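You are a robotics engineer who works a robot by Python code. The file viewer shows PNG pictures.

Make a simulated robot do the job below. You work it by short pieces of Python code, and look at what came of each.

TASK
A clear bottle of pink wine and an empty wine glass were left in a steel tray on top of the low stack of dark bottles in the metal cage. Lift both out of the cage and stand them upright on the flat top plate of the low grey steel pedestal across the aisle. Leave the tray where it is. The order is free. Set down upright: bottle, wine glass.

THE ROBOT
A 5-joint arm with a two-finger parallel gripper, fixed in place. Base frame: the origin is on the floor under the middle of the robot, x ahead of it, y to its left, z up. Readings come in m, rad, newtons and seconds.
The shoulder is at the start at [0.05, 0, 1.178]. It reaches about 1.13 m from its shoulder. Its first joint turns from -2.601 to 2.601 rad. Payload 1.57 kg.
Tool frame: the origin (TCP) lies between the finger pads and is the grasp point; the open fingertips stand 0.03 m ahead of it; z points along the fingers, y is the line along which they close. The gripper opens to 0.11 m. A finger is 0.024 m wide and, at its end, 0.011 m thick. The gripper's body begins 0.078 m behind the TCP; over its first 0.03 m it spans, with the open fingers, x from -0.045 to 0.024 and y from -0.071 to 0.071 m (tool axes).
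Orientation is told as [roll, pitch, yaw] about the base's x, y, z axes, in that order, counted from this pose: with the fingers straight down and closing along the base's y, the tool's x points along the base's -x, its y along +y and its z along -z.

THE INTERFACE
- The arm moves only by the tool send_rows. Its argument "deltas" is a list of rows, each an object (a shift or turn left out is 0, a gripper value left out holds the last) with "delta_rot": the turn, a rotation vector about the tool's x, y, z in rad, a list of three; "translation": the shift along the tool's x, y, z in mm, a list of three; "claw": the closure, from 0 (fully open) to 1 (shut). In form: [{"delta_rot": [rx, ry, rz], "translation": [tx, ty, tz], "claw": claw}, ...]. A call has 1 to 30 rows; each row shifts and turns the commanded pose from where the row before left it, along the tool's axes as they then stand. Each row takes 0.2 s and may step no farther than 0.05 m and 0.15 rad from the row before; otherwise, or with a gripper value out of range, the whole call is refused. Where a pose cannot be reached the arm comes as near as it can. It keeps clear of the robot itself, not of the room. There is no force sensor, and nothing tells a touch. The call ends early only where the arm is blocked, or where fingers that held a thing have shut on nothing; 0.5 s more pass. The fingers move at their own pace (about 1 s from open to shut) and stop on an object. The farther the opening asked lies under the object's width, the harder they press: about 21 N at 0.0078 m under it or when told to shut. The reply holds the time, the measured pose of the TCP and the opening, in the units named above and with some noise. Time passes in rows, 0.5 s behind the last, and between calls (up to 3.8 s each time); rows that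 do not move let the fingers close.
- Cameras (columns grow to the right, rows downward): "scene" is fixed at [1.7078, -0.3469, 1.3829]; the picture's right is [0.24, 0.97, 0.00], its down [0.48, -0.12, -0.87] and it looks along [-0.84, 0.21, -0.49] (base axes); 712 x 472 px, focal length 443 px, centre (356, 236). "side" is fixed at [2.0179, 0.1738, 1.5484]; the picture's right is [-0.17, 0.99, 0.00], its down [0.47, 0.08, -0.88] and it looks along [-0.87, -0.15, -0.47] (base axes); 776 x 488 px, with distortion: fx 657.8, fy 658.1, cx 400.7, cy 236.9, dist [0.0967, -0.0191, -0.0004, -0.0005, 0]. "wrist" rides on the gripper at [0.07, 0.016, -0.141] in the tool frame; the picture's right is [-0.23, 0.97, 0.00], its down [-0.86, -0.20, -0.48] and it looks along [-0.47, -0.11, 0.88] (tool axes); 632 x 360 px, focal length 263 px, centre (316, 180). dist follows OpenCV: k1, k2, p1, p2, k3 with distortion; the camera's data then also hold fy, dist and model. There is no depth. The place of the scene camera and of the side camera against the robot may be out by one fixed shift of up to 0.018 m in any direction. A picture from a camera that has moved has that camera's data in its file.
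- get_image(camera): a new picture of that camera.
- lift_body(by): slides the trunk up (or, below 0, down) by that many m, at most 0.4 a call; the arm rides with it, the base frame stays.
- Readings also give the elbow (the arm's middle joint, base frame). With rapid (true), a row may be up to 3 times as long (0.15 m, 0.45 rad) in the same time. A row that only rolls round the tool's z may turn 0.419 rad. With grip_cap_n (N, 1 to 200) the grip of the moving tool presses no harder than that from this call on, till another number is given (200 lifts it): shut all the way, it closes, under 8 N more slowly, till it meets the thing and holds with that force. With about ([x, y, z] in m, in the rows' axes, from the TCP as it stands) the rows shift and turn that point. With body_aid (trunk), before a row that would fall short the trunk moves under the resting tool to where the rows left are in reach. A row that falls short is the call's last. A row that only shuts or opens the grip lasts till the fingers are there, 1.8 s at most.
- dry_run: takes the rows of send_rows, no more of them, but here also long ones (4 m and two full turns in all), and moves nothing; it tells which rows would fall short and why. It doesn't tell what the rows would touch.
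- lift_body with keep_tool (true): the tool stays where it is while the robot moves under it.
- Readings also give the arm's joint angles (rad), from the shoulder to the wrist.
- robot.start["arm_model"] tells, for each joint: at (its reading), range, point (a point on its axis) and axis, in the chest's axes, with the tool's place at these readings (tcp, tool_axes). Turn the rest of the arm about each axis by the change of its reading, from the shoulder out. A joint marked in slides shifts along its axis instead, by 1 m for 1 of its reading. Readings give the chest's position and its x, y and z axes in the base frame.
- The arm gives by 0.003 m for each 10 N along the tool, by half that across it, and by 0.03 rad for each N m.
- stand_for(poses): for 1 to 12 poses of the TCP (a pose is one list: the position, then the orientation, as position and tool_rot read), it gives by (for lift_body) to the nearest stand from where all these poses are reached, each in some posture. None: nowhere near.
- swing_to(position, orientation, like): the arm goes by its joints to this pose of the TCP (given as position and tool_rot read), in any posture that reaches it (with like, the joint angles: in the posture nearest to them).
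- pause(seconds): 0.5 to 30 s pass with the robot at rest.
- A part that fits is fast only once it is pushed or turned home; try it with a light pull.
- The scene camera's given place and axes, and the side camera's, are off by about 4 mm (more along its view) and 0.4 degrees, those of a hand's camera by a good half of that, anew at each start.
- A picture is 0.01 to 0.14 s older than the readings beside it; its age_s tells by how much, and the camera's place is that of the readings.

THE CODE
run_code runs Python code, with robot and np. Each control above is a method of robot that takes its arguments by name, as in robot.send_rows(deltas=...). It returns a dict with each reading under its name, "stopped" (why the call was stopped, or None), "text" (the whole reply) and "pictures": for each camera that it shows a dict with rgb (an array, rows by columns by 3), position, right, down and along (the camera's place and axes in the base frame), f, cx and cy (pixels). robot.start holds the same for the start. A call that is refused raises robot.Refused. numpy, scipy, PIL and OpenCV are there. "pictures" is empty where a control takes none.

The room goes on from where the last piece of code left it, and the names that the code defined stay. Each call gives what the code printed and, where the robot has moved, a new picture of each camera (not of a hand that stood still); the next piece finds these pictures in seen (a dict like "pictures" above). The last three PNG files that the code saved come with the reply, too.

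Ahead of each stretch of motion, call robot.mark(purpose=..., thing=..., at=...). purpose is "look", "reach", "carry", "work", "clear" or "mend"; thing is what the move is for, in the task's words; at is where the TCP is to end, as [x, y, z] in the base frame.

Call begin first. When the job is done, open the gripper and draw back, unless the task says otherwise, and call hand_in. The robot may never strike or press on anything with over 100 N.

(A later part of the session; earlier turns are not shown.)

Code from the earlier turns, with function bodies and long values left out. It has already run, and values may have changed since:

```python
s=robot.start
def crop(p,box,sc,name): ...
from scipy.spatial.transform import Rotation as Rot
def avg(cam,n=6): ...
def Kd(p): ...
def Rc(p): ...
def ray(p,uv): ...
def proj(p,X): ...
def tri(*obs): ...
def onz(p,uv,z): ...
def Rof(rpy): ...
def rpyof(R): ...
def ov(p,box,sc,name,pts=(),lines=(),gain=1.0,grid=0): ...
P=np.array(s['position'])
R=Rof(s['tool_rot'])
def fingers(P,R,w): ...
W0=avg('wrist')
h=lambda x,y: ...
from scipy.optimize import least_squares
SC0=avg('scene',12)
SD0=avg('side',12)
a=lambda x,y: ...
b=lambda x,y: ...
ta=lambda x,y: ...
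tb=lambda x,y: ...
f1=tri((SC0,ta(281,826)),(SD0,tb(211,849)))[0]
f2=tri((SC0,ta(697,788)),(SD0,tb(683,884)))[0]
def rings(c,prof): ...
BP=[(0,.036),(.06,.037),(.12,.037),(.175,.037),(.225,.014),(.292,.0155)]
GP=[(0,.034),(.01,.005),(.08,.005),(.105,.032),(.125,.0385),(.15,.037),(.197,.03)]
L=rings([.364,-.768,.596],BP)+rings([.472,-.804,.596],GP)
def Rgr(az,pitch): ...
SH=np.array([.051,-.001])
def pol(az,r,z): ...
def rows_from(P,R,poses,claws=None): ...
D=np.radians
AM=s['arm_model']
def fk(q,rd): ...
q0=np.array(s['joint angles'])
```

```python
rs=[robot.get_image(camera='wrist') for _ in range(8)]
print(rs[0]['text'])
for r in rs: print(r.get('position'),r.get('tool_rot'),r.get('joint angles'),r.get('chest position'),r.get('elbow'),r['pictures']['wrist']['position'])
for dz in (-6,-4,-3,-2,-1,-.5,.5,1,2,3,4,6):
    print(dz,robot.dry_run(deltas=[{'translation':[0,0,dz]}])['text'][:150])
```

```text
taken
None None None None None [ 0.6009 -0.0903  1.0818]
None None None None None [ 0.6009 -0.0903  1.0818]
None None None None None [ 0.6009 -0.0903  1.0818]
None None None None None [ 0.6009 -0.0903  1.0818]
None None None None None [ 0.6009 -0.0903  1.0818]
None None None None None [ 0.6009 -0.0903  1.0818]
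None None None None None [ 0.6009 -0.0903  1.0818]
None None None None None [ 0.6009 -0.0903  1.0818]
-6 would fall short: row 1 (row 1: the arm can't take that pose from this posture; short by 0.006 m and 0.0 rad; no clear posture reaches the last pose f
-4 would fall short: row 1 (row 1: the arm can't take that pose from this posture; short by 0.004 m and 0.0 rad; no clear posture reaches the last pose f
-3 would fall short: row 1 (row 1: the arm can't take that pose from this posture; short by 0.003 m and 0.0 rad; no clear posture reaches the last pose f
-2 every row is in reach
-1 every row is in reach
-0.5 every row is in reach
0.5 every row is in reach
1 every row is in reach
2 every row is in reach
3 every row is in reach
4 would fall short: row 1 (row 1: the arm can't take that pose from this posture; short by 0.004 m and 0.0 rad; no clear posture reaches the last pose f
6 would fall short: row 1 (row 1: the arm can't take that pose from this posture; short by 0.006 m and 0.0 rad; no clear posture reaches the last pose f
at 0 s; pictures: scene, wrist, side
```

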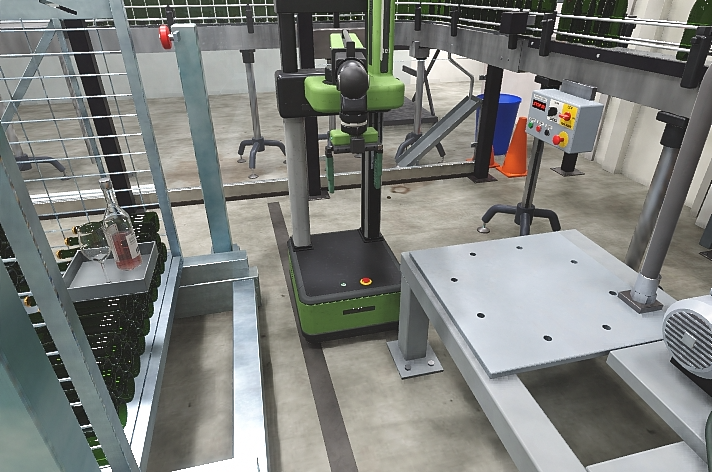

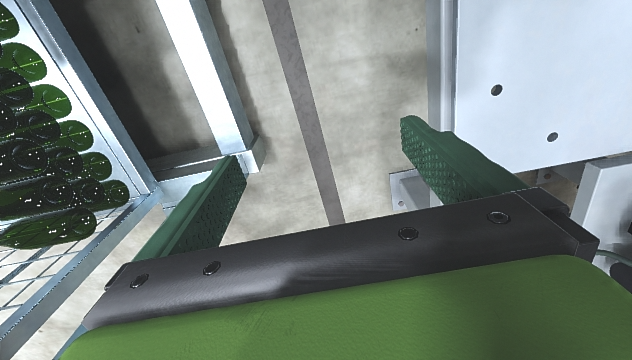

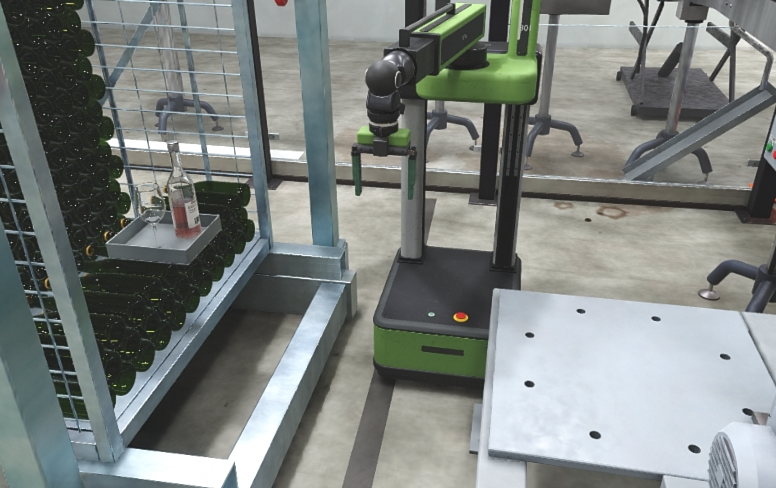

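```python
SH=np.array([.05,0.]); LW=.2375; PIT=D(25)
OFF=np.array([.005,.009,.007])
BOT=np.array([.363,-.7675,.596])-OFF; GL=np.array([.467,-.808,.596])-OFF
def cfg_of(p,head,pit):
    w=p-LW*Rgr(head,pit)[:,2]; d=w[:2]-SH; return np.array([np.arctan2(d[1],d[0]),np.hypot(*d),head,pit])
def pose_of(c,zw):
    R=Rgr(c[2],c[3]); return pol(c[0],c[1],zw)+LW*R[:,2],R
def ease(n,ramp=.25):
    t=(np.arange(n)+.5)/n; v=np.minimum(1,np.minimum(t,1-t)/ramp); v=np.sin(v*np.pi/2); return np.cumsum(v)/v.sum()
def ss(x): x=np.clip(x,0,1); return x*x*(3-2*x)
def hd(h): return np.array([np.cos(h),np.sin(h),0])
def fpts(P,R,w):
    q=[(x,sg*(w/2+t),z) for x in(-.012,0,.012) for sg in(-1,1) for t in (0,.011) for z in np.linspace(-.078,.03,19)]
    q+=[(x,y,z) for x in (.05,.1) for y in (-.04,.06) for z in(-.17,-.12)]
    return P+np.array(q)@R.T
def clear(P,R,w):
    X=fpts(P,R,w)
    cb=(np.hypot(*(X[:,:2]-BOT[:2]).T)-.037).min(); cg=(np.hypot(*(X[:,:2]-GL[:2]).T)-.039).min()
    ct=np.hypot(np.maximum(X[:,1]+.68,0),np.maximum(X[:,2]-.638,0)).min()
    return np.array([cb,cg,ct])
def stat(rows): return max(np.linalg.norm(r['translation']) for r in rows),max(np.linalg.norm(r['delta_rot']) for r in rows)
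P0=np.array([.6718,-.105,.9408]); c0=cfg_of(P0,0,D(90)); ZW=P0[2]+LW
HB=D(-60); ZG=.722
c1=cfg_of(np.r_[BOT[:2],ZG]-.095*hd(HB),HB,PIT); ZW1=ZG+LW*np.sin(PIT)
print(c0,c1,ZW1-ZW)
cs=[]
for t in ease(27):
    c=c0+(c1-c0)*t; u=1-(1-t)**2; c[3]=c0[3]+(c1[3]-c0[3])*u; c[1]=c0[1]+(c1[1]-c0[1])*u; cs.append(c)
ps=[pose_of(c,ZW1) for c in cs]
rows1=rows_from(*pose_of(c0,ZW1),ps,[.11*min(1,(i+1)/3) for i in range(27)])
print(stat(rows1),np.min([clear(p,r,.098) for p,r in ps],0),clear(np.r_[BOT[:2],ZG],Rgr(HB,PIT),.098))
print(robot.dry_run(deltas=rows1)['text'])
for dz in (-.003,-.002,.002,.003):
    print(dz,robot.dry_run(deltas=rows_from(*pose_of(c0,ZW1),ps+[(ps[-1][0]+[0,0,dz],ps[-1][1])]))['text'][:110])
```

```text
[-0.1673  0.6306  0.      1.5708] [-1.2784  0.5303 -1.0472  0.4363] -0.3559281628365838
(np.float64(36.42352212303767), np.float64(0.09605884136163198)) [0.0135 0.0915 0.0494] [0.012  0.0167 0.0463]
every row is in reach
-0.003 every row is in reach
-0.002 every row is in reach
0.002 every row is in reach
0.003 every row is in reach
at 0 s; pictures: scene, wrist, side
```

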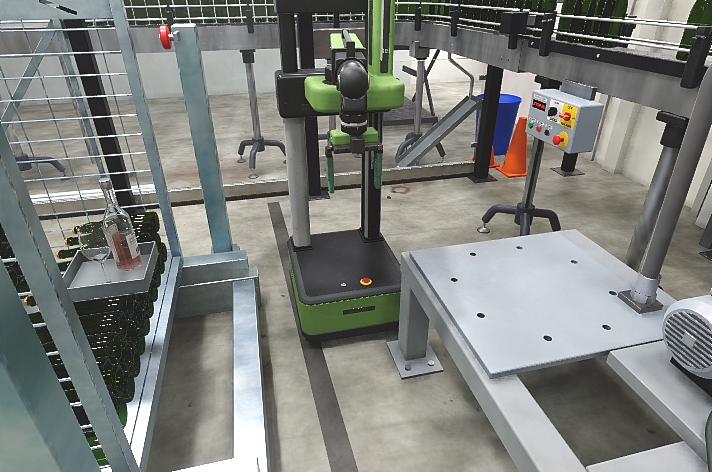

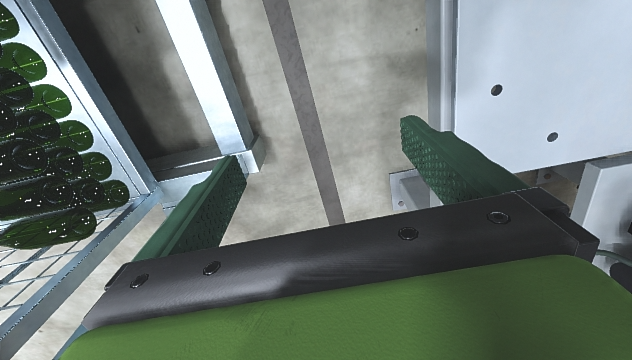

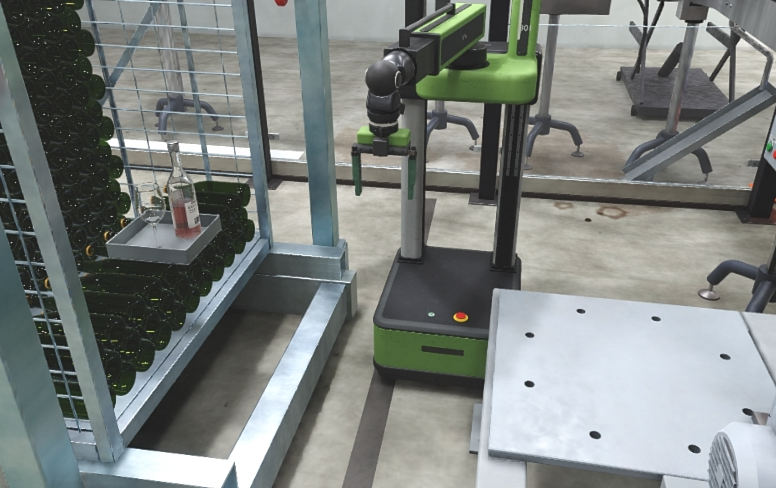

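```python
PIT=D(30)
c1=cfg_of(np.r_[BOT[:2],ZG]-.108*hd(HB),HB,PIT); ZW1=ZG+LW*np.sin(PIT)
cs=[]
for t in ease(25):
    c=c0+(c1-c0)*t; u=1-(1-t)**2; c[3]=c0[3]+(c1[3]-c0[3])*u; c[1]=c0[1]+(c1[1]-c0[1])*u; cs.append(c)
ps=[pose_of(c,ZW1) for c in cs]
rows1=rows_from(*pose_of(c0,ZW1),ps,[.11]*25)
print(c1,stat(rows1),np.min([clear(p,r,.098) for p,r in ps],0),ZW1-ZW)
t=robot.dry_run(deltas=rows1)['text'];print(t)
LOG=[]
if t.startswith('every'):
    robot.mark(purpose='reach',thing='bottle of pink wine',at=[float(BOT[0]),float(BOT[1]),ZG])
    r=robot.lift_body(by=float(ZW1-ZW)); print(r['text'])
    LOG.append((r,avg('scene'),avg('side'),avg('wrist')))
    print(robot.dry_run(deltas=rows1)['text'])
```

```text
[-1.2799  0.527  -1.0472  0.5236] (np.float64(38.60254007985751), np.float64(0.09832284455344678)) [0.0267 0.1056 0.0513] -0.3375499999999999
every row is in reach
clock: 4.3
position: [0.6716, -0.1078, 0.6044]
tool_rot: [-0.002, -0.002, 0.001]
gripper_width: 0.1098
joint angles: [0.176, 0.0, 0.0, 0.112, 0.003, -1.569, -0.178]
elbow: [0.572, -0.0953, 0.8365]
trunk travel left (down, up): [-0.336, 0.634]
chest position: [0.0003, 0.0037, 0.8411]
chest axes: [[1.0, 0.0, 0.0001], [0.0, 1.0, -0.0049], [-0.0001, 0.0049, 1.0]]
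every row is in reach
at 4 s; pictures: scene, wrist, side
```

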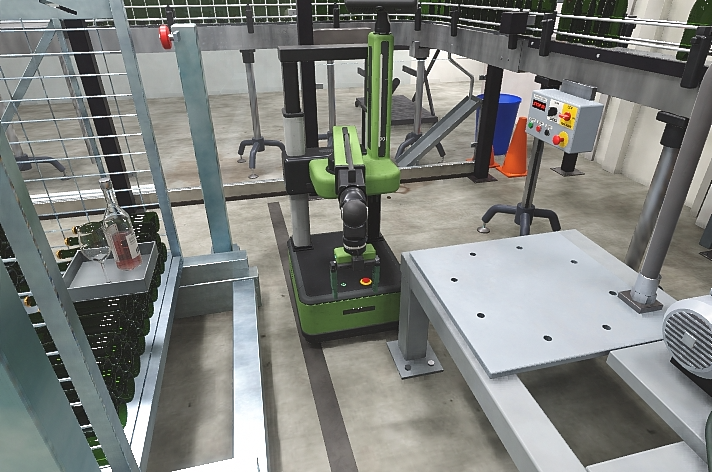

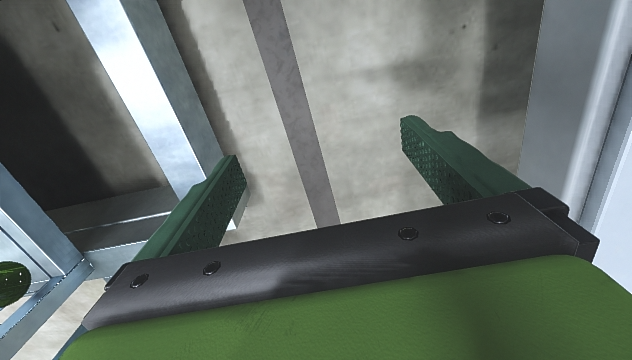

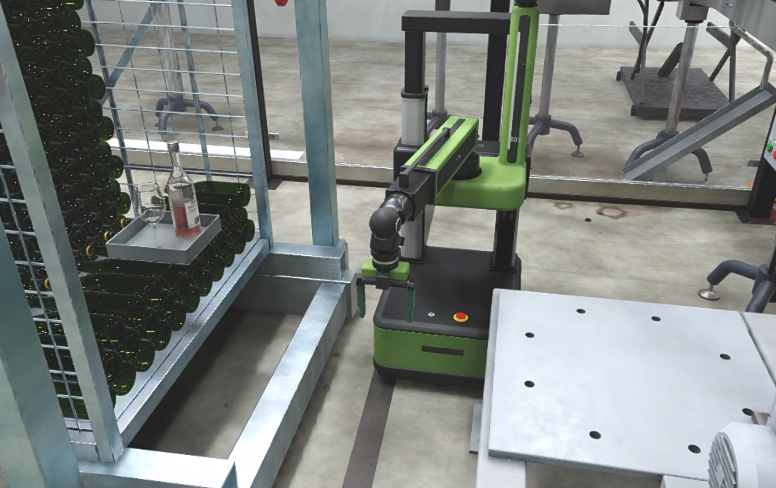

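```python
r=robot.send_rows(deltas=rows1); print(r['text']); CUR=c1.copy(); ZW=ZW1
print(pose_of(CUR,ZW)[0],rpyof(pose_of(CUR,ZW)[1]))
def snap(r):
    LOG.append((r,avg('scene'),avg('side'),avg('wrist'))); return LOG[-1][1:]
def sh(p): q=dict(p); q['position']=np.array(p['position'])-OFF; return q
A,B,W=snap(r)
P=np.array(r['position']);R=Rof(r['tool_rot'])
BP=[(0,.036),(.06,.037),(.12,.037),(.165,.037),(.225,.014),(.292,.0155)]
GP=[(0,.034),(.01,.005),(.08,.005),(.105,.029),(.135,.0385),(.16,.036),(.197,.03)]
L=rings(BOT,BP)+rings(GL,GP)
F=fingers(P,R,r['gripper_width'])
ov(sh(A),(60,160,240,300),6,'a.png',lines=F,gain=1.3)
ov(sh(B),(110,125,310,275),6,'b.png',lines=F,gain=1.3)
ov(W,(116,0,516,260),3,'c.png',lines=L)
```

```text
clock: 8.6
position: [0.4881, -0.5811, 0.7097]
tool_rot: [0.001, -0.962, -0.763]
gripper_width: 0.0977
joint angles: [0.988, 0.0, 0.0, 0.019, 0.312, -0.648, -0.38]
elbow: [0.293, -0.3681, 0.8405]
out of reach, approached as far as the arm can: row 18 (row 18: the arm can't take that pose from this posture; short by 0.03 m and 0.052 rad)
joints allow a turn about the tool's z of: [3.316, -2.618]
trunk travel left (down, up): [-0.336, 0.634]
chest position: [0.0011, 0.004, 0.8434]
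chest axes: [[1.0, 0.0, 0.0002], [0.0, 1.0, -0.0049], [-0.0002, 0.0049, 1.0]]
[ 0.304 -0.683  0.722] [ 0.     -1.0472 -1.0472]
at 9 s; pictures: scene, wrist, side, a.png, b.png, c.png
```

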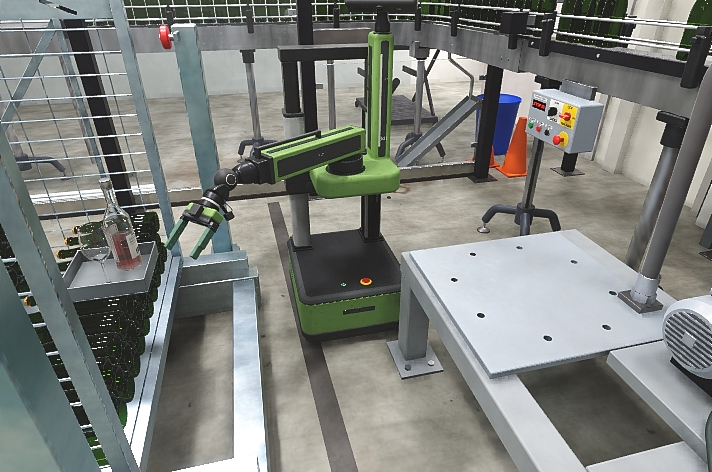

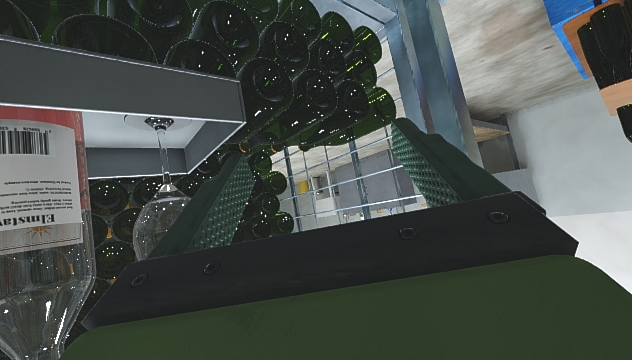

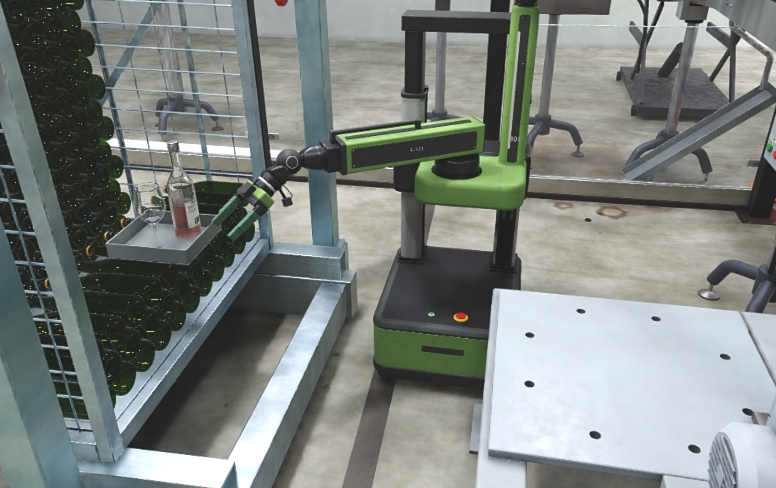

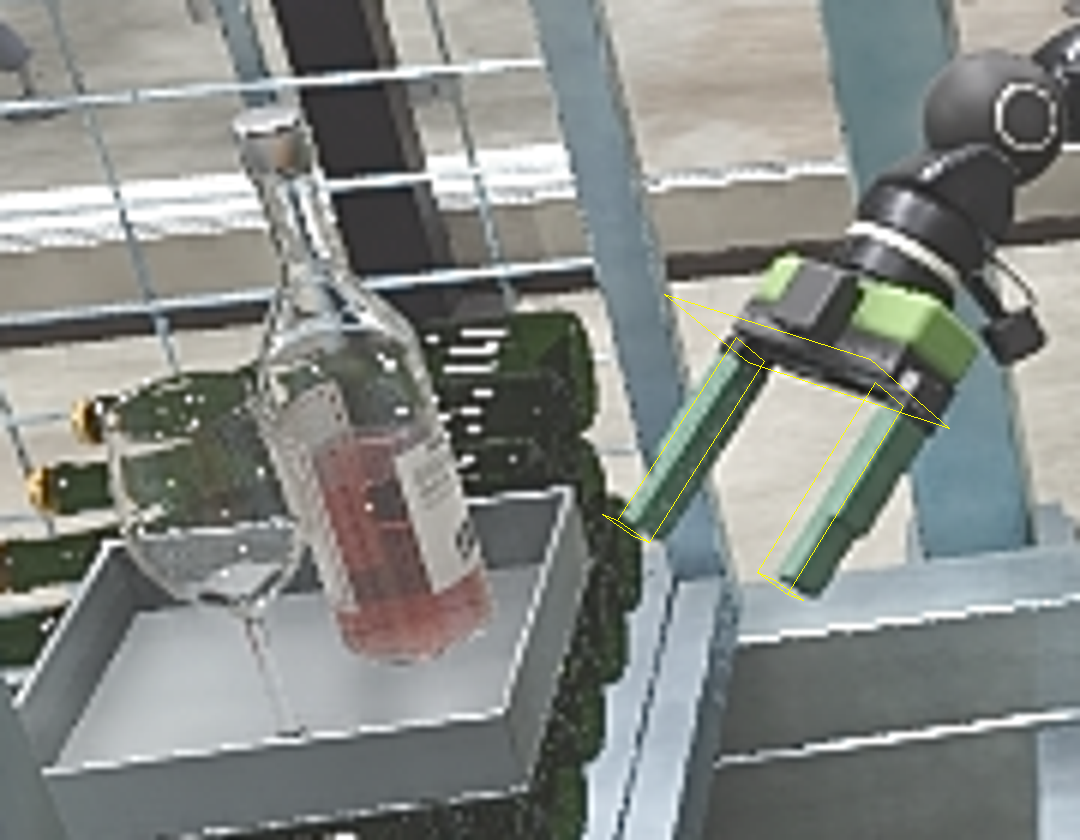

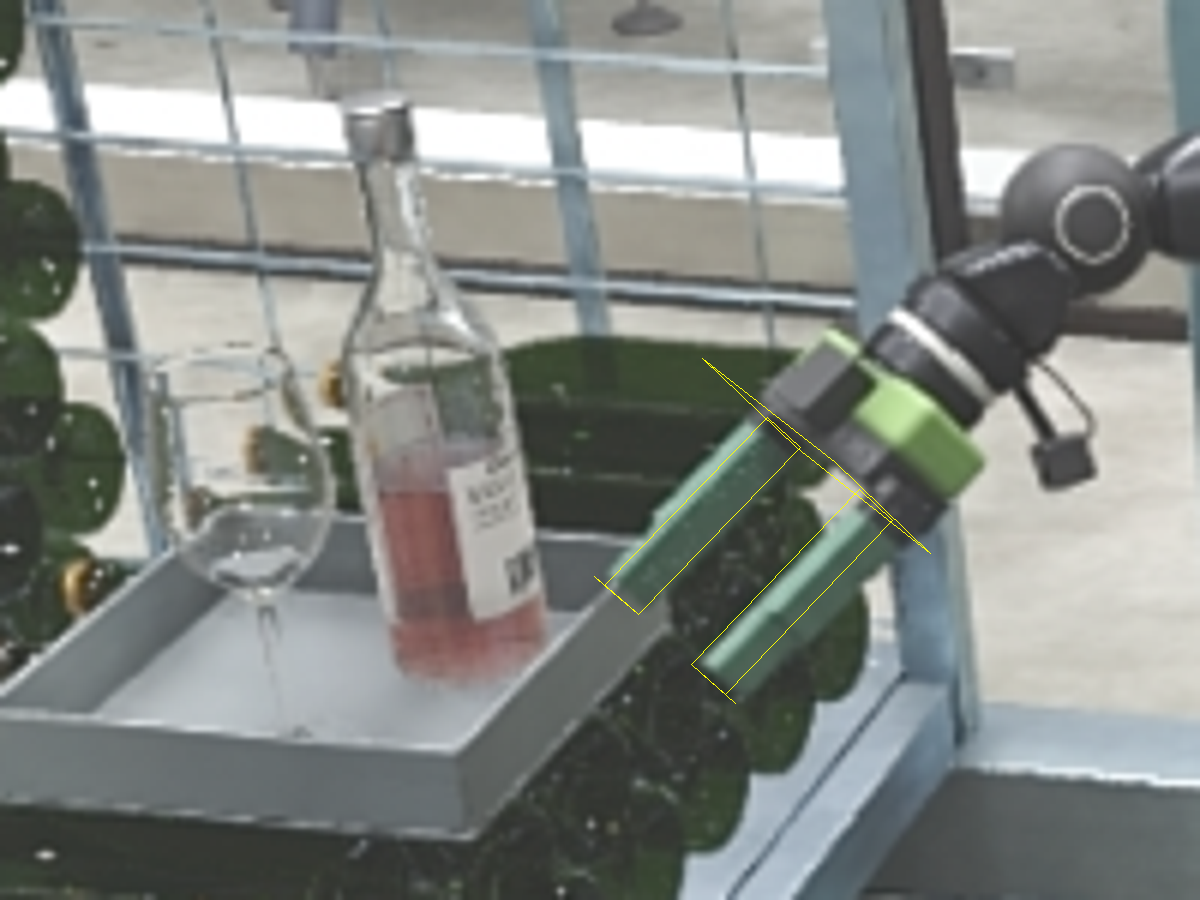

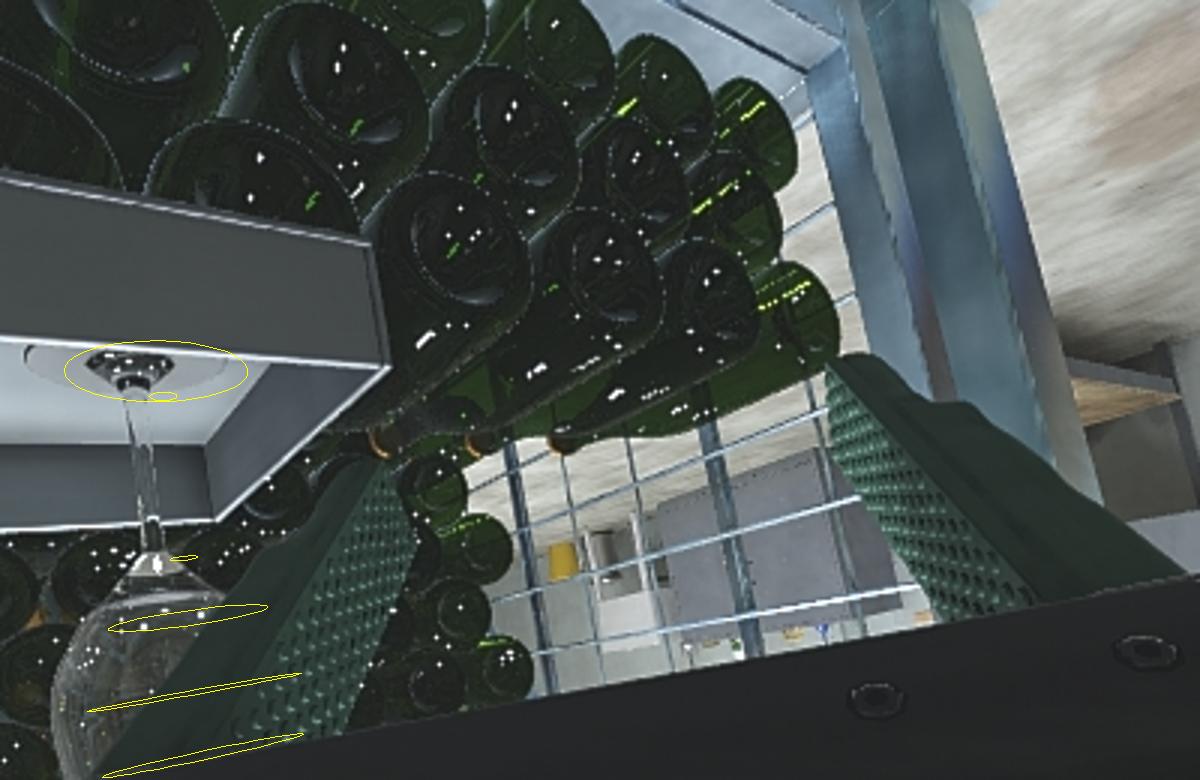

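```python
print(ps[16][0],rpyof(ps[16][1]))
def tcp_from_cam(W):
    return np.array(W['position'])
print(W['position'], P+R@[.07,.016,-.141])
def slack(P,R,poses):
    ok=[]
    for dz in np.arange(-8,8.1,1):
        t=robot.dry_run(deltas=rows_from(P,R,poses[:-1]+[(poses[-1][0]+[0,0,dz/1000],poses[-1][1])]))['text']
        if t.startswith('every'): ok.append(dz)
    return (min(ok),max(ok)) if ok else t
print('here',slack(*ps[16],[ps[16]]))
for k in (18,21,25): print(k,slack(*ps[16],ps[17:k]))
ov(W,(0,30,270,360),4,'c.png',lines=L)
```

```text
[ 0.4957 -0.5744  0.7055] [ 0.     -0.965  -0.7537]
[ 0.3864 -0.4624  0.7325] [ 0.3865 -0.462   0.7329]
here (np.float64(-4.0), np.float64(2.0))
18 (np.float64(-5.0), np.float64(1.0))
21 (np.float64(-5.0), np.float64(1.0))
25 (np.float64(-6.0), np.float64(1.0))
at 9 s; pictures: scene, wrist, side, c.png
```

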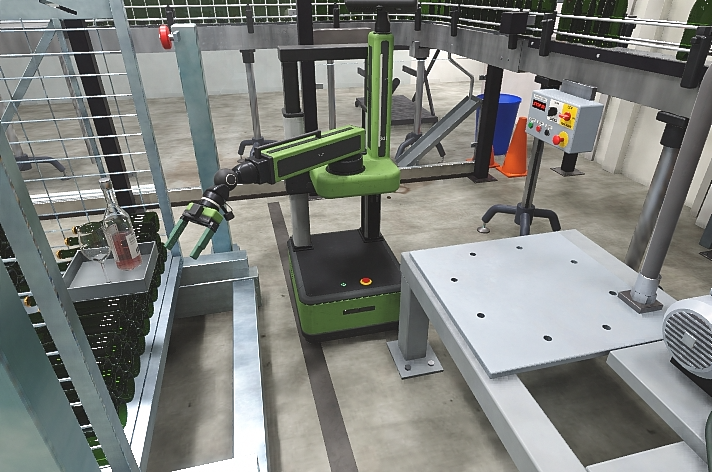

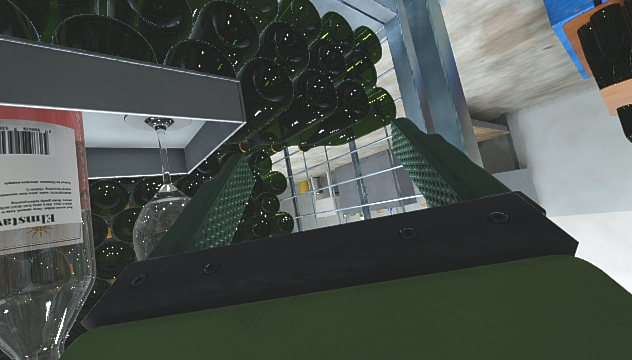

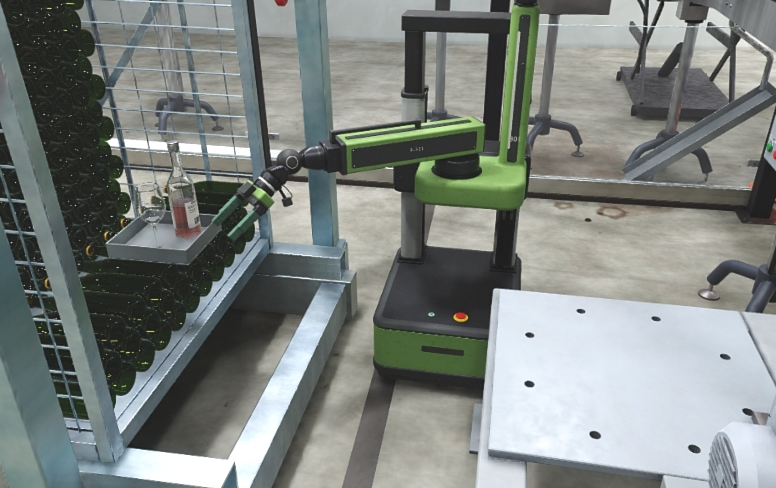

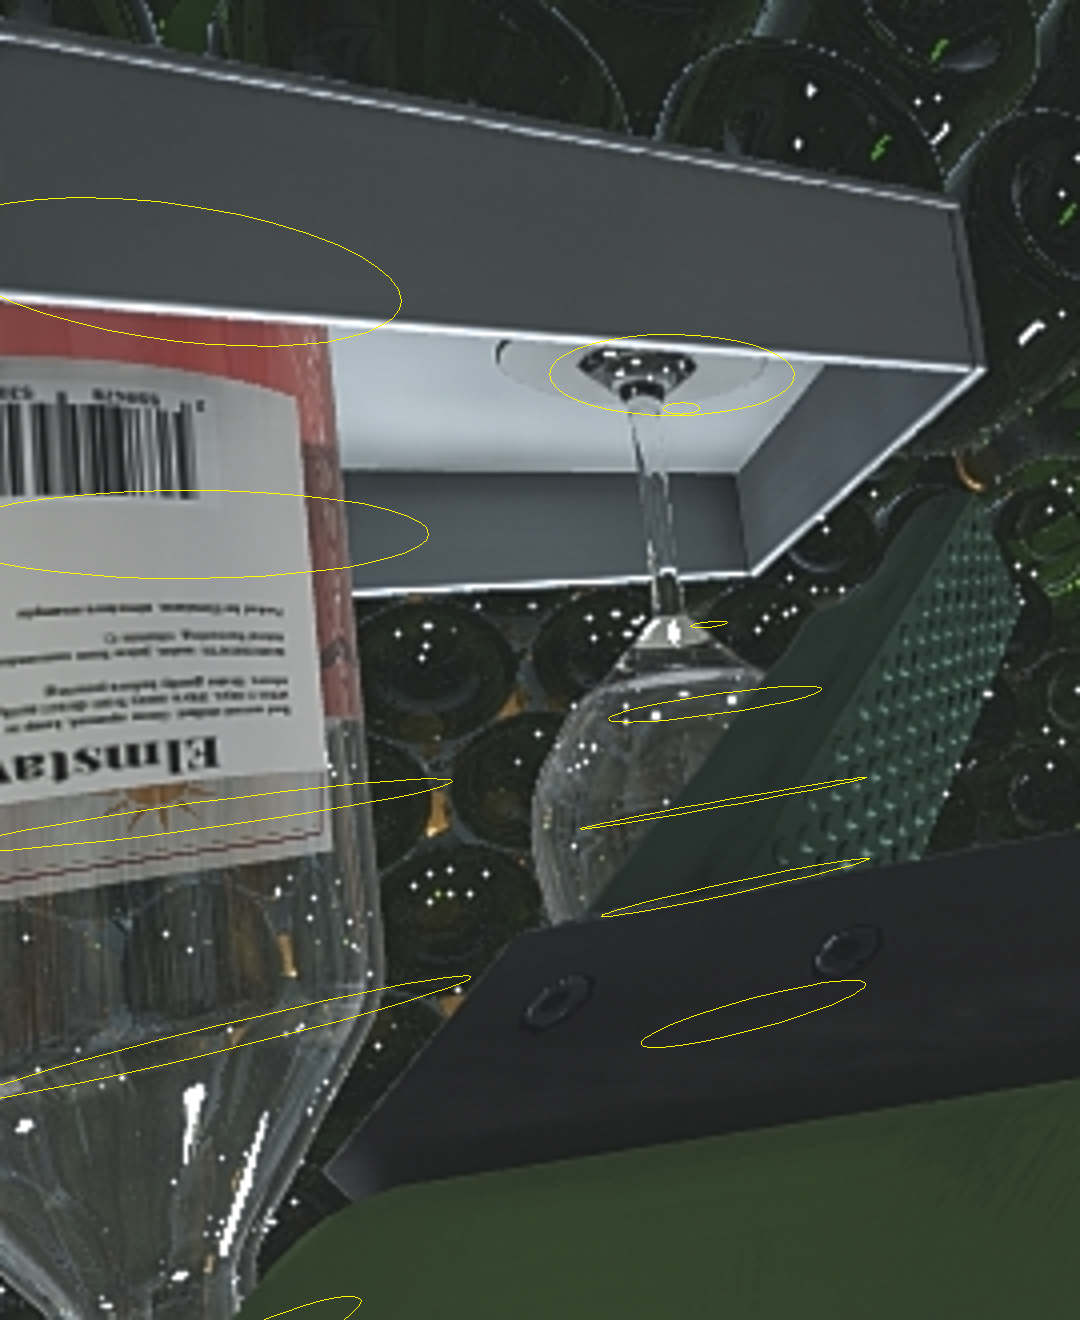

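```python
BOT=np.array([.344,-.780,.587]); GL=np.array([.450,-.820,.587])
def cfg_read(r):
    R=Rof(r['tool_rot']); z=R[:,2]; pit=np.arcsin(-z[2]); h=np.arctan2(z[1],z[0])
    return cfg_of(np.array(r['position']),h,pit), r['position'][2]+LW*np.sin(pit)
def centred(P,R,poses):
    ok=[]
    for dz in np.arange(-8,8.1,.5):
        n=len(poses); pp=[(p+[0,0,dz/1000*((i+1)/n)**.7],r) for i,(p,r) in enumerate(poses)]
        if robot.dry_run(deltas=rows_from(P,R,pp))['text'].startswith('every'): ok.append(dz)
    assert ok,'no reach'
    dz=(min(ok)+max(ok))/2; print('slack',min(ok),max(ok))
    return [(p+[0,0,dz/1000*((i+1)/n)**.7],r) for i,(p,r) in enumerate(poses)]
cc,zw=cfg_read(r)
c1=cfg_of(np.r_[BOT[:2],ZG]-.103*hd(HB),HB,PIT); print(cc,zw,c1)
ps=[pose_of(cc+(c1-cc)*t,zw) for t in ease(9,.35)]
ps=centred(*pose_of(cc,zw),ps); rows=rows_from(*pose_of(cc,zw),ps)
cl=np.min([clear(p,q,.098) for p,q in ps],0); print(stat(rows),cl)
assert cl.min()>.018
r=robot.send_rows(deltas=rows); print(r['text'],ps[-1][0])
A,B,W=snap(r)
P=np.array(r['position']);R=Rof(r['tool_rot'])
L=rings(BOT,BP)+rings(GL,GP); F=fingers(P,R,r['gripper_width'])
ov(sh(A),(60,160,240,300),6,'a.png',lines=F,gain=1.3)
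ov(sh(B),(110,125,310,275),6,'b.png',lines=F,gain=1.3)
ov(W,(116,0,516,260),3,'c.png',lines=L)
```

```text
[-0.9838  0.5364 -0.7618  0.6088] 0.8455215406239749 [-1.3048  0.5314 -1.0472  0.5236]
slack -5.5 1.0
(np.float64(33.46631615377968), np.float64(0.04412915054725428)) [0.0218 0.1003 0.0495]
clock: 10.9
position: [0.2943, -0.6907, 0.7259]
tool_rot: [0.009, -1.054, -1.058]
gripper_width: 0.0977
joint angles: [1.306, 0.0, 0.0, 0.014, 0.426, -0.576, -0.487]
elbow: [0.1651, -0.4188, 0.8401]
joints allow a turn about the tool's z of: [3.491, -2.443]
trunk travel left (down, up): [-0.336, 0.634]
chest position: [0.0005, 0.0032, 0.8403]
chest axes: [[1.0, 0.0, 0.0002], [0.0, 1.0, -0.0049], [-0.0002, 0.0049, 1.0]] [ 0.2925 -0.6908  0.7245]
at 11 s; pictures: scene, wrist, side, a.png, b.png, c.png
```

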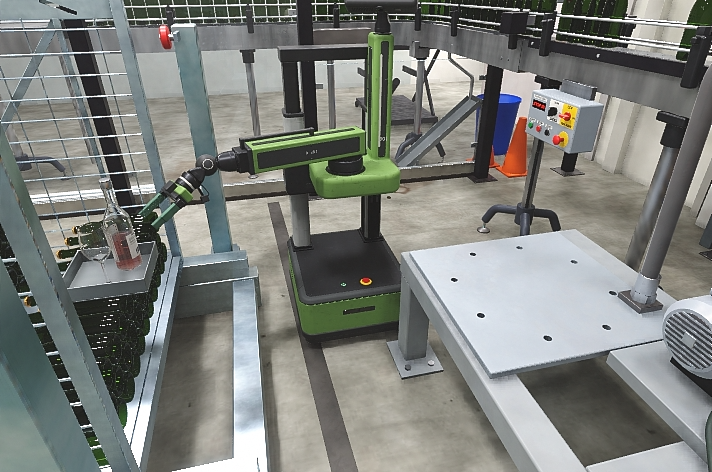

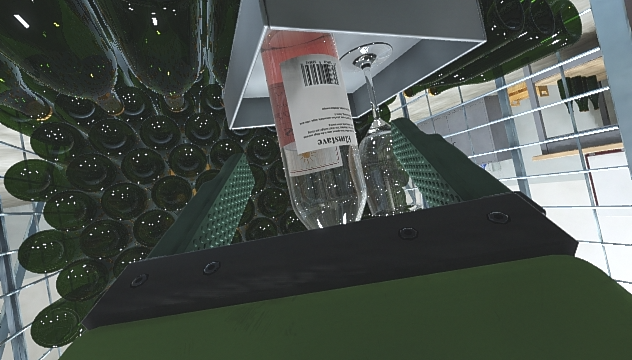

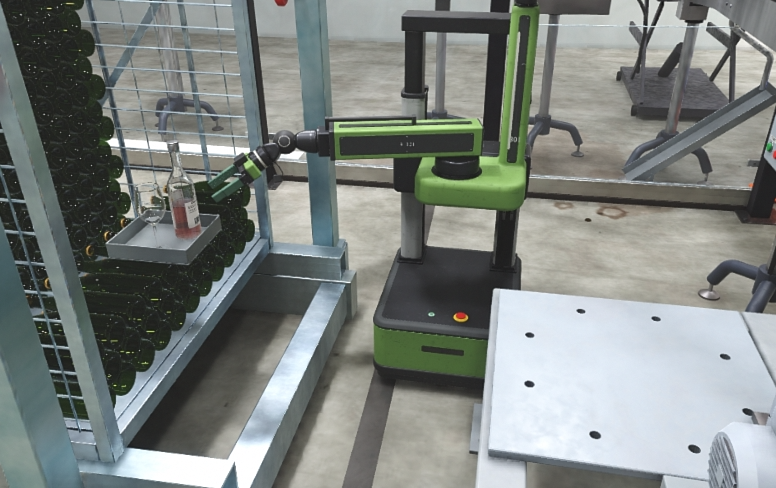

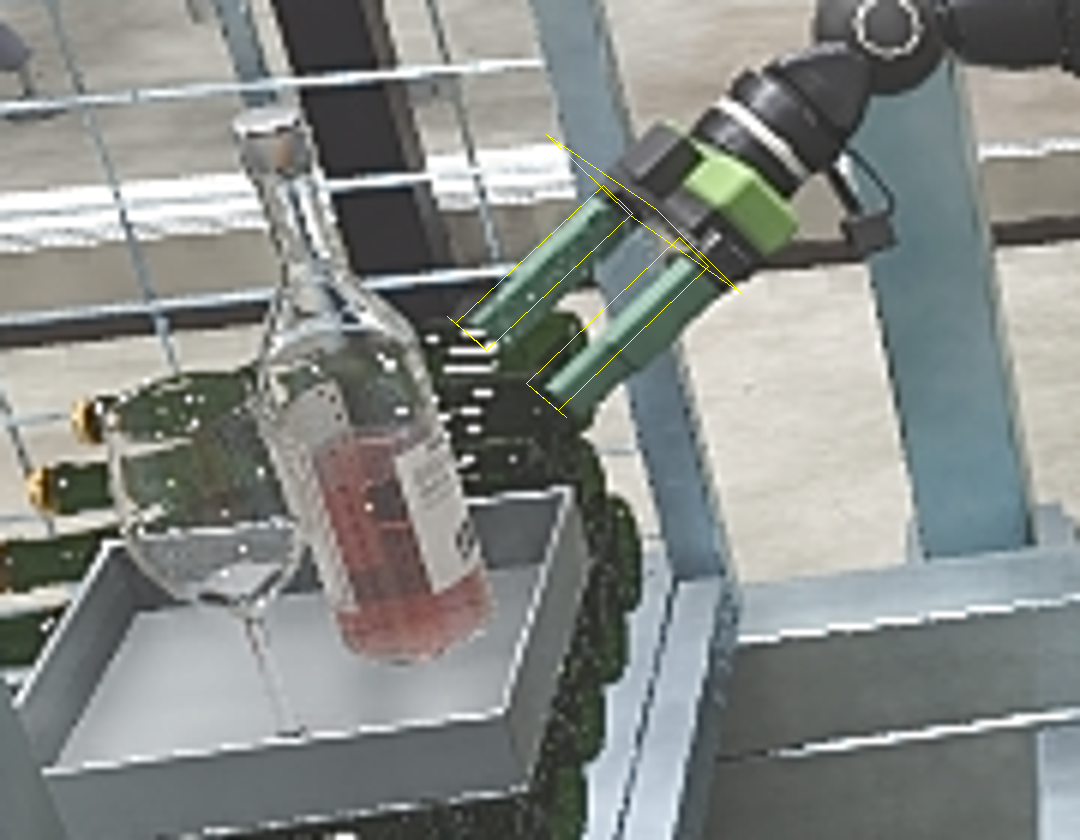

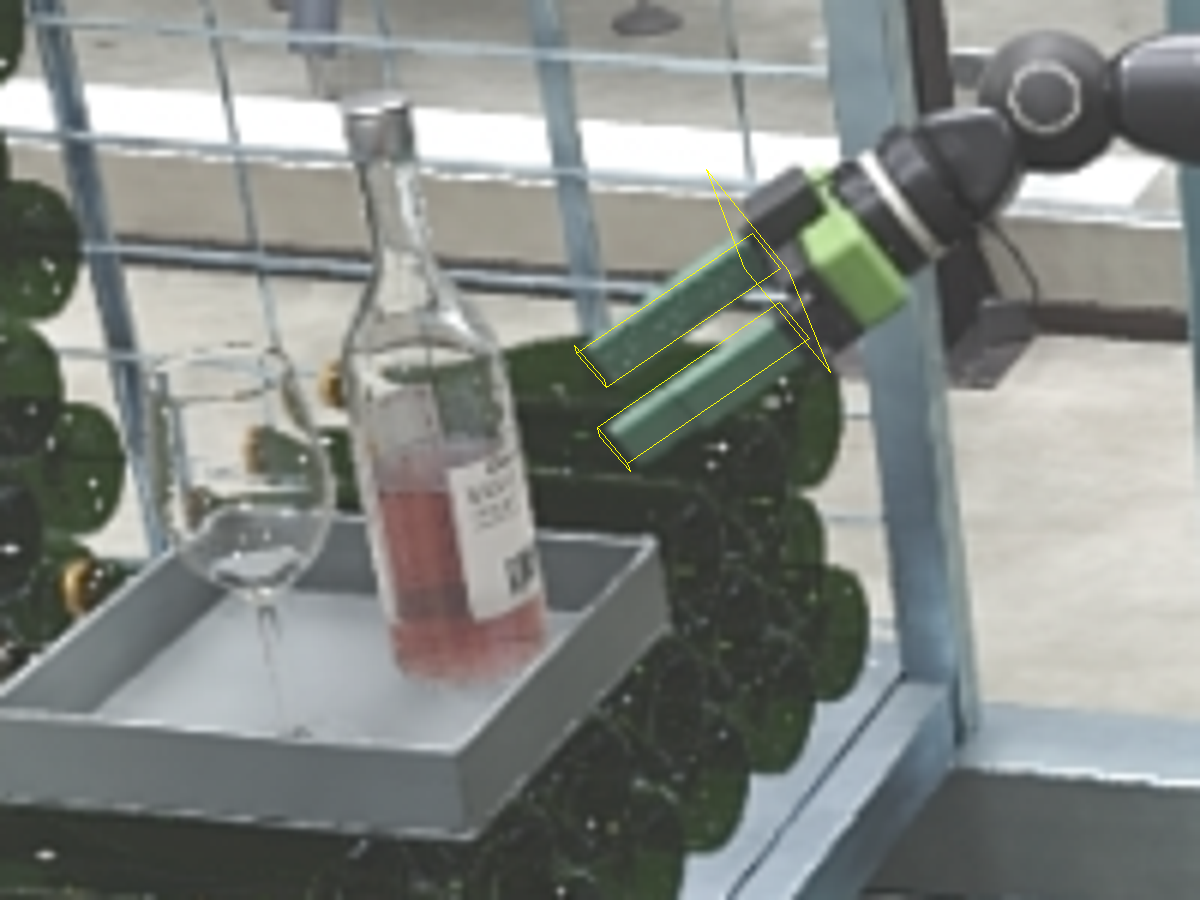

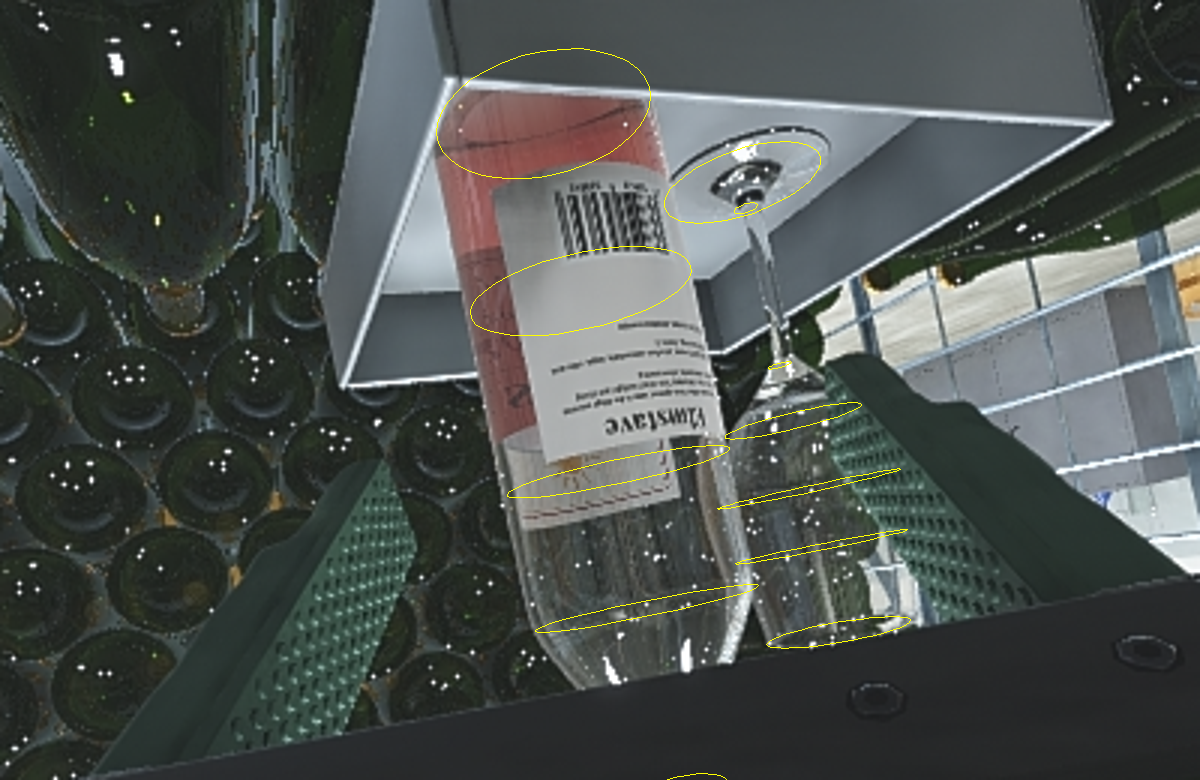

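```python
W1=LOG[1][3];W2=LOG[2][3]
a6=lambda x,y:(40+x/6,160+y/6); b6=lambda x,y:(90+x/6,125+y/6)
a7=lambda x,y:(60+x/6,160+y/6); b7=lambda x,y:(110+x/6,125+y/6)
CAM={'sc':SC0,'sd':SD0,'w0':W0,'w1':W1,'w2':W2}
OBS={'fa':{'sc':a6(690,490),'sd':b6(772,540),'w2':(267,26.7)},
'na':{'sc':a6(627,712),'sd':b6(577,752),'w1':(245.5,122.5),'w2':(485.7,41)},
'fb':{'sc':a6(228,542),'sd':b6(340,508),'w2':(230.3,129)},
'nb':{'sd':b6(97,712),'w1':(188,173.75)},
'nab':{'sc':a6(645,790),'sd':b6(592,838),'w1':(240.5,81.3)},
'st':{'sc':a6(372,616),'sd':b6(385,604),'w1':(167,184.5),'w2':(376.7,119)},
'sb':{'sc':a6(412,733),'sd':b6(416,735),'w1':(160.75,128.25),'w2':(365.7,66.7)},
'h1':{'sc':(454,279.7),'sd':(529.7,335)},'h2':{'sc':(481,315.7),'sd':(529.5,384),'w0':(496.7,90)},
'h3':{'sc':(548,338.3),'sd':(595.3,435),'w0':(552.5,137)},'h4':{'sc':(473,254.5),'sd':(581,311.3)},'h5':{'sc':(519.5,248),'sd':(656,318.7)},'h6':{'sc':(606.7,327.5),'sd':(694.3,449)},'h7':{'sc':(574,261.7),'sd':(725,356.7)}}
def tip(r,sg): return np.array(r['position'])+Rof(r['tool_rot'])@[0,sg*(r['gripper_width']/2+.0055),.029]
KN=[(tip(s,-1),{'sc':ta(281,826),'sd':tb(211,849)}),(tip(s,1),{'sc':ta(697,788),'sd':tb(683,884)}),
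(tip(LOG[1][0],-1),{'sc':a7(632,530),'sd':b7(625,597)}),(tip(LOG[1][0],1),{'sc':a7(797,592),'sd':b7(718,686)}),
(tip(LOG[2][0],-1),{'sc':a7(477,337),'sd':b7(595,370)}),(tip(LOG[2][0],1),{'sc':a7(560,408),'sd':b7(620,452)})]
def adj(p,x):
    q=dict(p);M=Rot.from_rotvec(x[3:6]).as_matrix();q['position']=np.array(p['position'])+x[:3]
    for k in('right','down','along'):q[k]=M@np.array(p[k])
    return q
def BA():
    cn=list(CAM);pn=list(OBS)
    X0=np.array([tri(*[(CAM[c],uv) for c,uv in OBS[n].items()])[0] for n in pn])
    def un(x): return {c:adj(CAM[c],x[3+6*i:9+6*i]) for i,c in enumerate(cn)},x[3+6*len(cn):].reshape(-1,3)
    def f(x):
        C,X=un(x);e=[x[:3]/.01]
        for i,c in enumerate(cn):
            y=x[3+6*i:9+6*i]
            e+= [(y[:3]-x[:3])/.004,y[3:]/.005] if c[0]=='s' else [y[:3]/.0015,y[3:]/.003]
        for n,P_ in zip(pn,X):
            for c,uv in OBS[n].items(): e.append((proj(C[c],P_)[0]-uv)/(.3 if n[0]=='h' else .6))
        for P_,o in KN:
            for c,uv in o.items(): e.append((proj(C[c],P_)[0]-uv)/.9)
        return np.concatenate(e)
    z=least_squares(f,np.r_[np.zeros(3+6*len(cn)),X0.ravel()],x_scale=.01); C,X=un(z.x)
    print('rms',np.sqrt(np.mean(z.fun**2)),z.x[:3]); print(z.x[3:3+6*len(cn)].reshape(-1,6))
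    for n,P_ in zip(pn,X):print(n,P_)
    return C,dict(zip(pn,X))
C,PT=BA()
# bottle silhouette
c3=lambda x,y:(116+x/3,y/3); c4=lambda x,y:(x/4,30+y/4)
sil=[('w2',c3(437,160)),('w2',c3(494,440)),('w2',c3(527,605)),('w2',c3(660,135)),('w2',c3(721,430)),('w2',c3(750,570)),('w1',c4(329,330)),('w1',c4(361,715)),('w1',c4(384,965)),('sd',b(410,640)),('sd',b(652,620)),('sd',b(448,860)),('sd',b(684,820)),('sc',a(415,840)),('sc',a(643,780)),('sc',a(585,580))]
def dist_ax(c,uv,xy):
    o,v=ray(C[c],uv);n=np.array([-v[1],v[0]]);n/=np.linalg.norm(n);return abs((xy-o[:2])@n)
z=least_squares(lambda x:[(dist_ax(c,uv,x[:2])-x[2])*(1 if c[0]=='w' else .4) for c,uv in sil],[.344,-.78,.037]);print(z.x,z.fun)
for uv in [c3(831,146),c3(775,125),c3(700,147)]:
    print([round(np.hypot(*(onz(C['w2'],uv,zz)[:2]-PT['sb'][:2])),4) for zz in (.58,.583,.586,.589)])
```

```text
rms 0.3801863174222531 [-0.0006 -0.0086 -0.0053]
[[-0.0007 -0.0088 -0.0059 -0.0049  0.0022  0.0002]
 [-0.0006 -0.0097 -0.0055 -0.0025 -0.0009 -0.0022]
 [ 0.      0.0001  0.0003  0.0012 -0.0008  0.0009]
 [ 0.0008 -0.0006  0.0002 -0.0003 -0.0003  0.001 ]
 [-0.0008 -0.0004  0.0011 -0.0013  0.0002 -0.0006]]
fa [ 0.2873 -0.7073  0.626 ]
na [ 0.5117 -0.7071  0.6267]
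fb [ 0.2852 -0.9446  0.6258]
nb [ 0.5099 -0.946   0.6258]
nab [ 0.5135 -0.7069  0.5798]
st [ 0.4536 -0.8241  0.6646]
sb [ 0.4538 -0.8234  0.593 ]
h1 [0.5915 0.2578 0.5077]
h2 [0.7846 0.2563 0.5088]
h3 [0.9216 0.3905 0.5091]
h4 [0.4589 0.395  0.5073]
h5 [0.4599 0.5867 0.5073]
h6 [0.9229 0.5831 0.5086]
h7 [0.596  0.7213 0.5078]
[ 0.3438 -0.7847  0.0373] [-0.0002 -0.0002  0.      0.0004 -0.0001 -0.0002 -0.0002 -0.0003 -0.0001
  0.0002  0.0003  0.0007  0.0001  0.0004  0.0003  0.0002]
[np.float64(0.0383), np.float64(0.0375), np.float64(0.0379), np.float64(0.0396)]
[np.float64(0.0346), np.float64(0.0402), np.float64(0.0459), np.float64(0.0518)]
[np.float64(0.0366), np.float64(0.0423), np.float64(0.0482), np.float64(0.0541)]
at 11 s; pictures: none, as the robot has not moved
```

```python
BOT=np.array([.3440,-.7845,.582]); GL=np.array([.4537,-.8238,.582]); ZP=.508
cc,zw=cfg_read(r); print(cc,zw)
Pa,Ra=pose_of(cc,zw)
tgt=np.r_[BOT[:2],Pa[2]]
ps=[(Pa+(tgt-Pa)*t,Ra) for t in ease(8,.4)]
ps=centred(Pa,Ra,ps); rows=rows_from(Pa,Ra,ps)
cl=np.min([clear(p,q,.098) for p,q in ps],0); print(stat(rows),cl); assert cl.min()>.007
robot.mark(purpose='reach',thing='bottle of pink wine',at=tgt.tolist())
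r=robot.send_rows(deltas=rows+[{'claw':1.0}]); print(r['text'])
A,B,W=snap(r); rg=r
def fx(p,c): q=dict(C[c]); q['rgb']=p['rgb']; return q
BP=[(0,.036),(.06,.037),(.12,.037),(.165,.037),(.225,.014),(.292,.0155)]
L=rings(BOT,BP)+rings(GL,GP)
ov(fx(A,'sc'),(60,160,240,300),5,'a.png',gain=1.3)
ov(fx(B,'sd'),(110,125,310,275),5,'b.png',lines=L,gain=1.3)
ov(W,(0,0,632,360),2,'c.png',lines=L)
```

```text
[-1.3017  0.5309 -1.0476  0.5168] 0.8432433760565814
slack -3.5 3.5
(np.float64(18.583725519349244), np.float64(0.0)) [0.0108 0.0199 0.0609]
clock: 13.8
position: [0.3427, -0.7854, 0.7262]
tool_rot: [0.009, -1.054, -1.058]
gripper_width: 0.0756
joint angles: [1.269, 0.0, 0.0, 0.119, 0.368, -0.564, -0.421]
elbow: [0.2081, -0.5148, 0.8387]
joints allow a turn about the tool's z of: [3.316, -2.618]
trunk travel left (down, up): [-0.336, 0.634]
chest position: [0.0004, 0.0033, 0.8404]
chest axes: [[1.0, 0.0, 0.0004], [0.0, 1.0, -0.005], [-0.0004, 0.005, 1.0]]
at 14 s; pictures: scene, wrist, side, a.png, b.png, c.png
```

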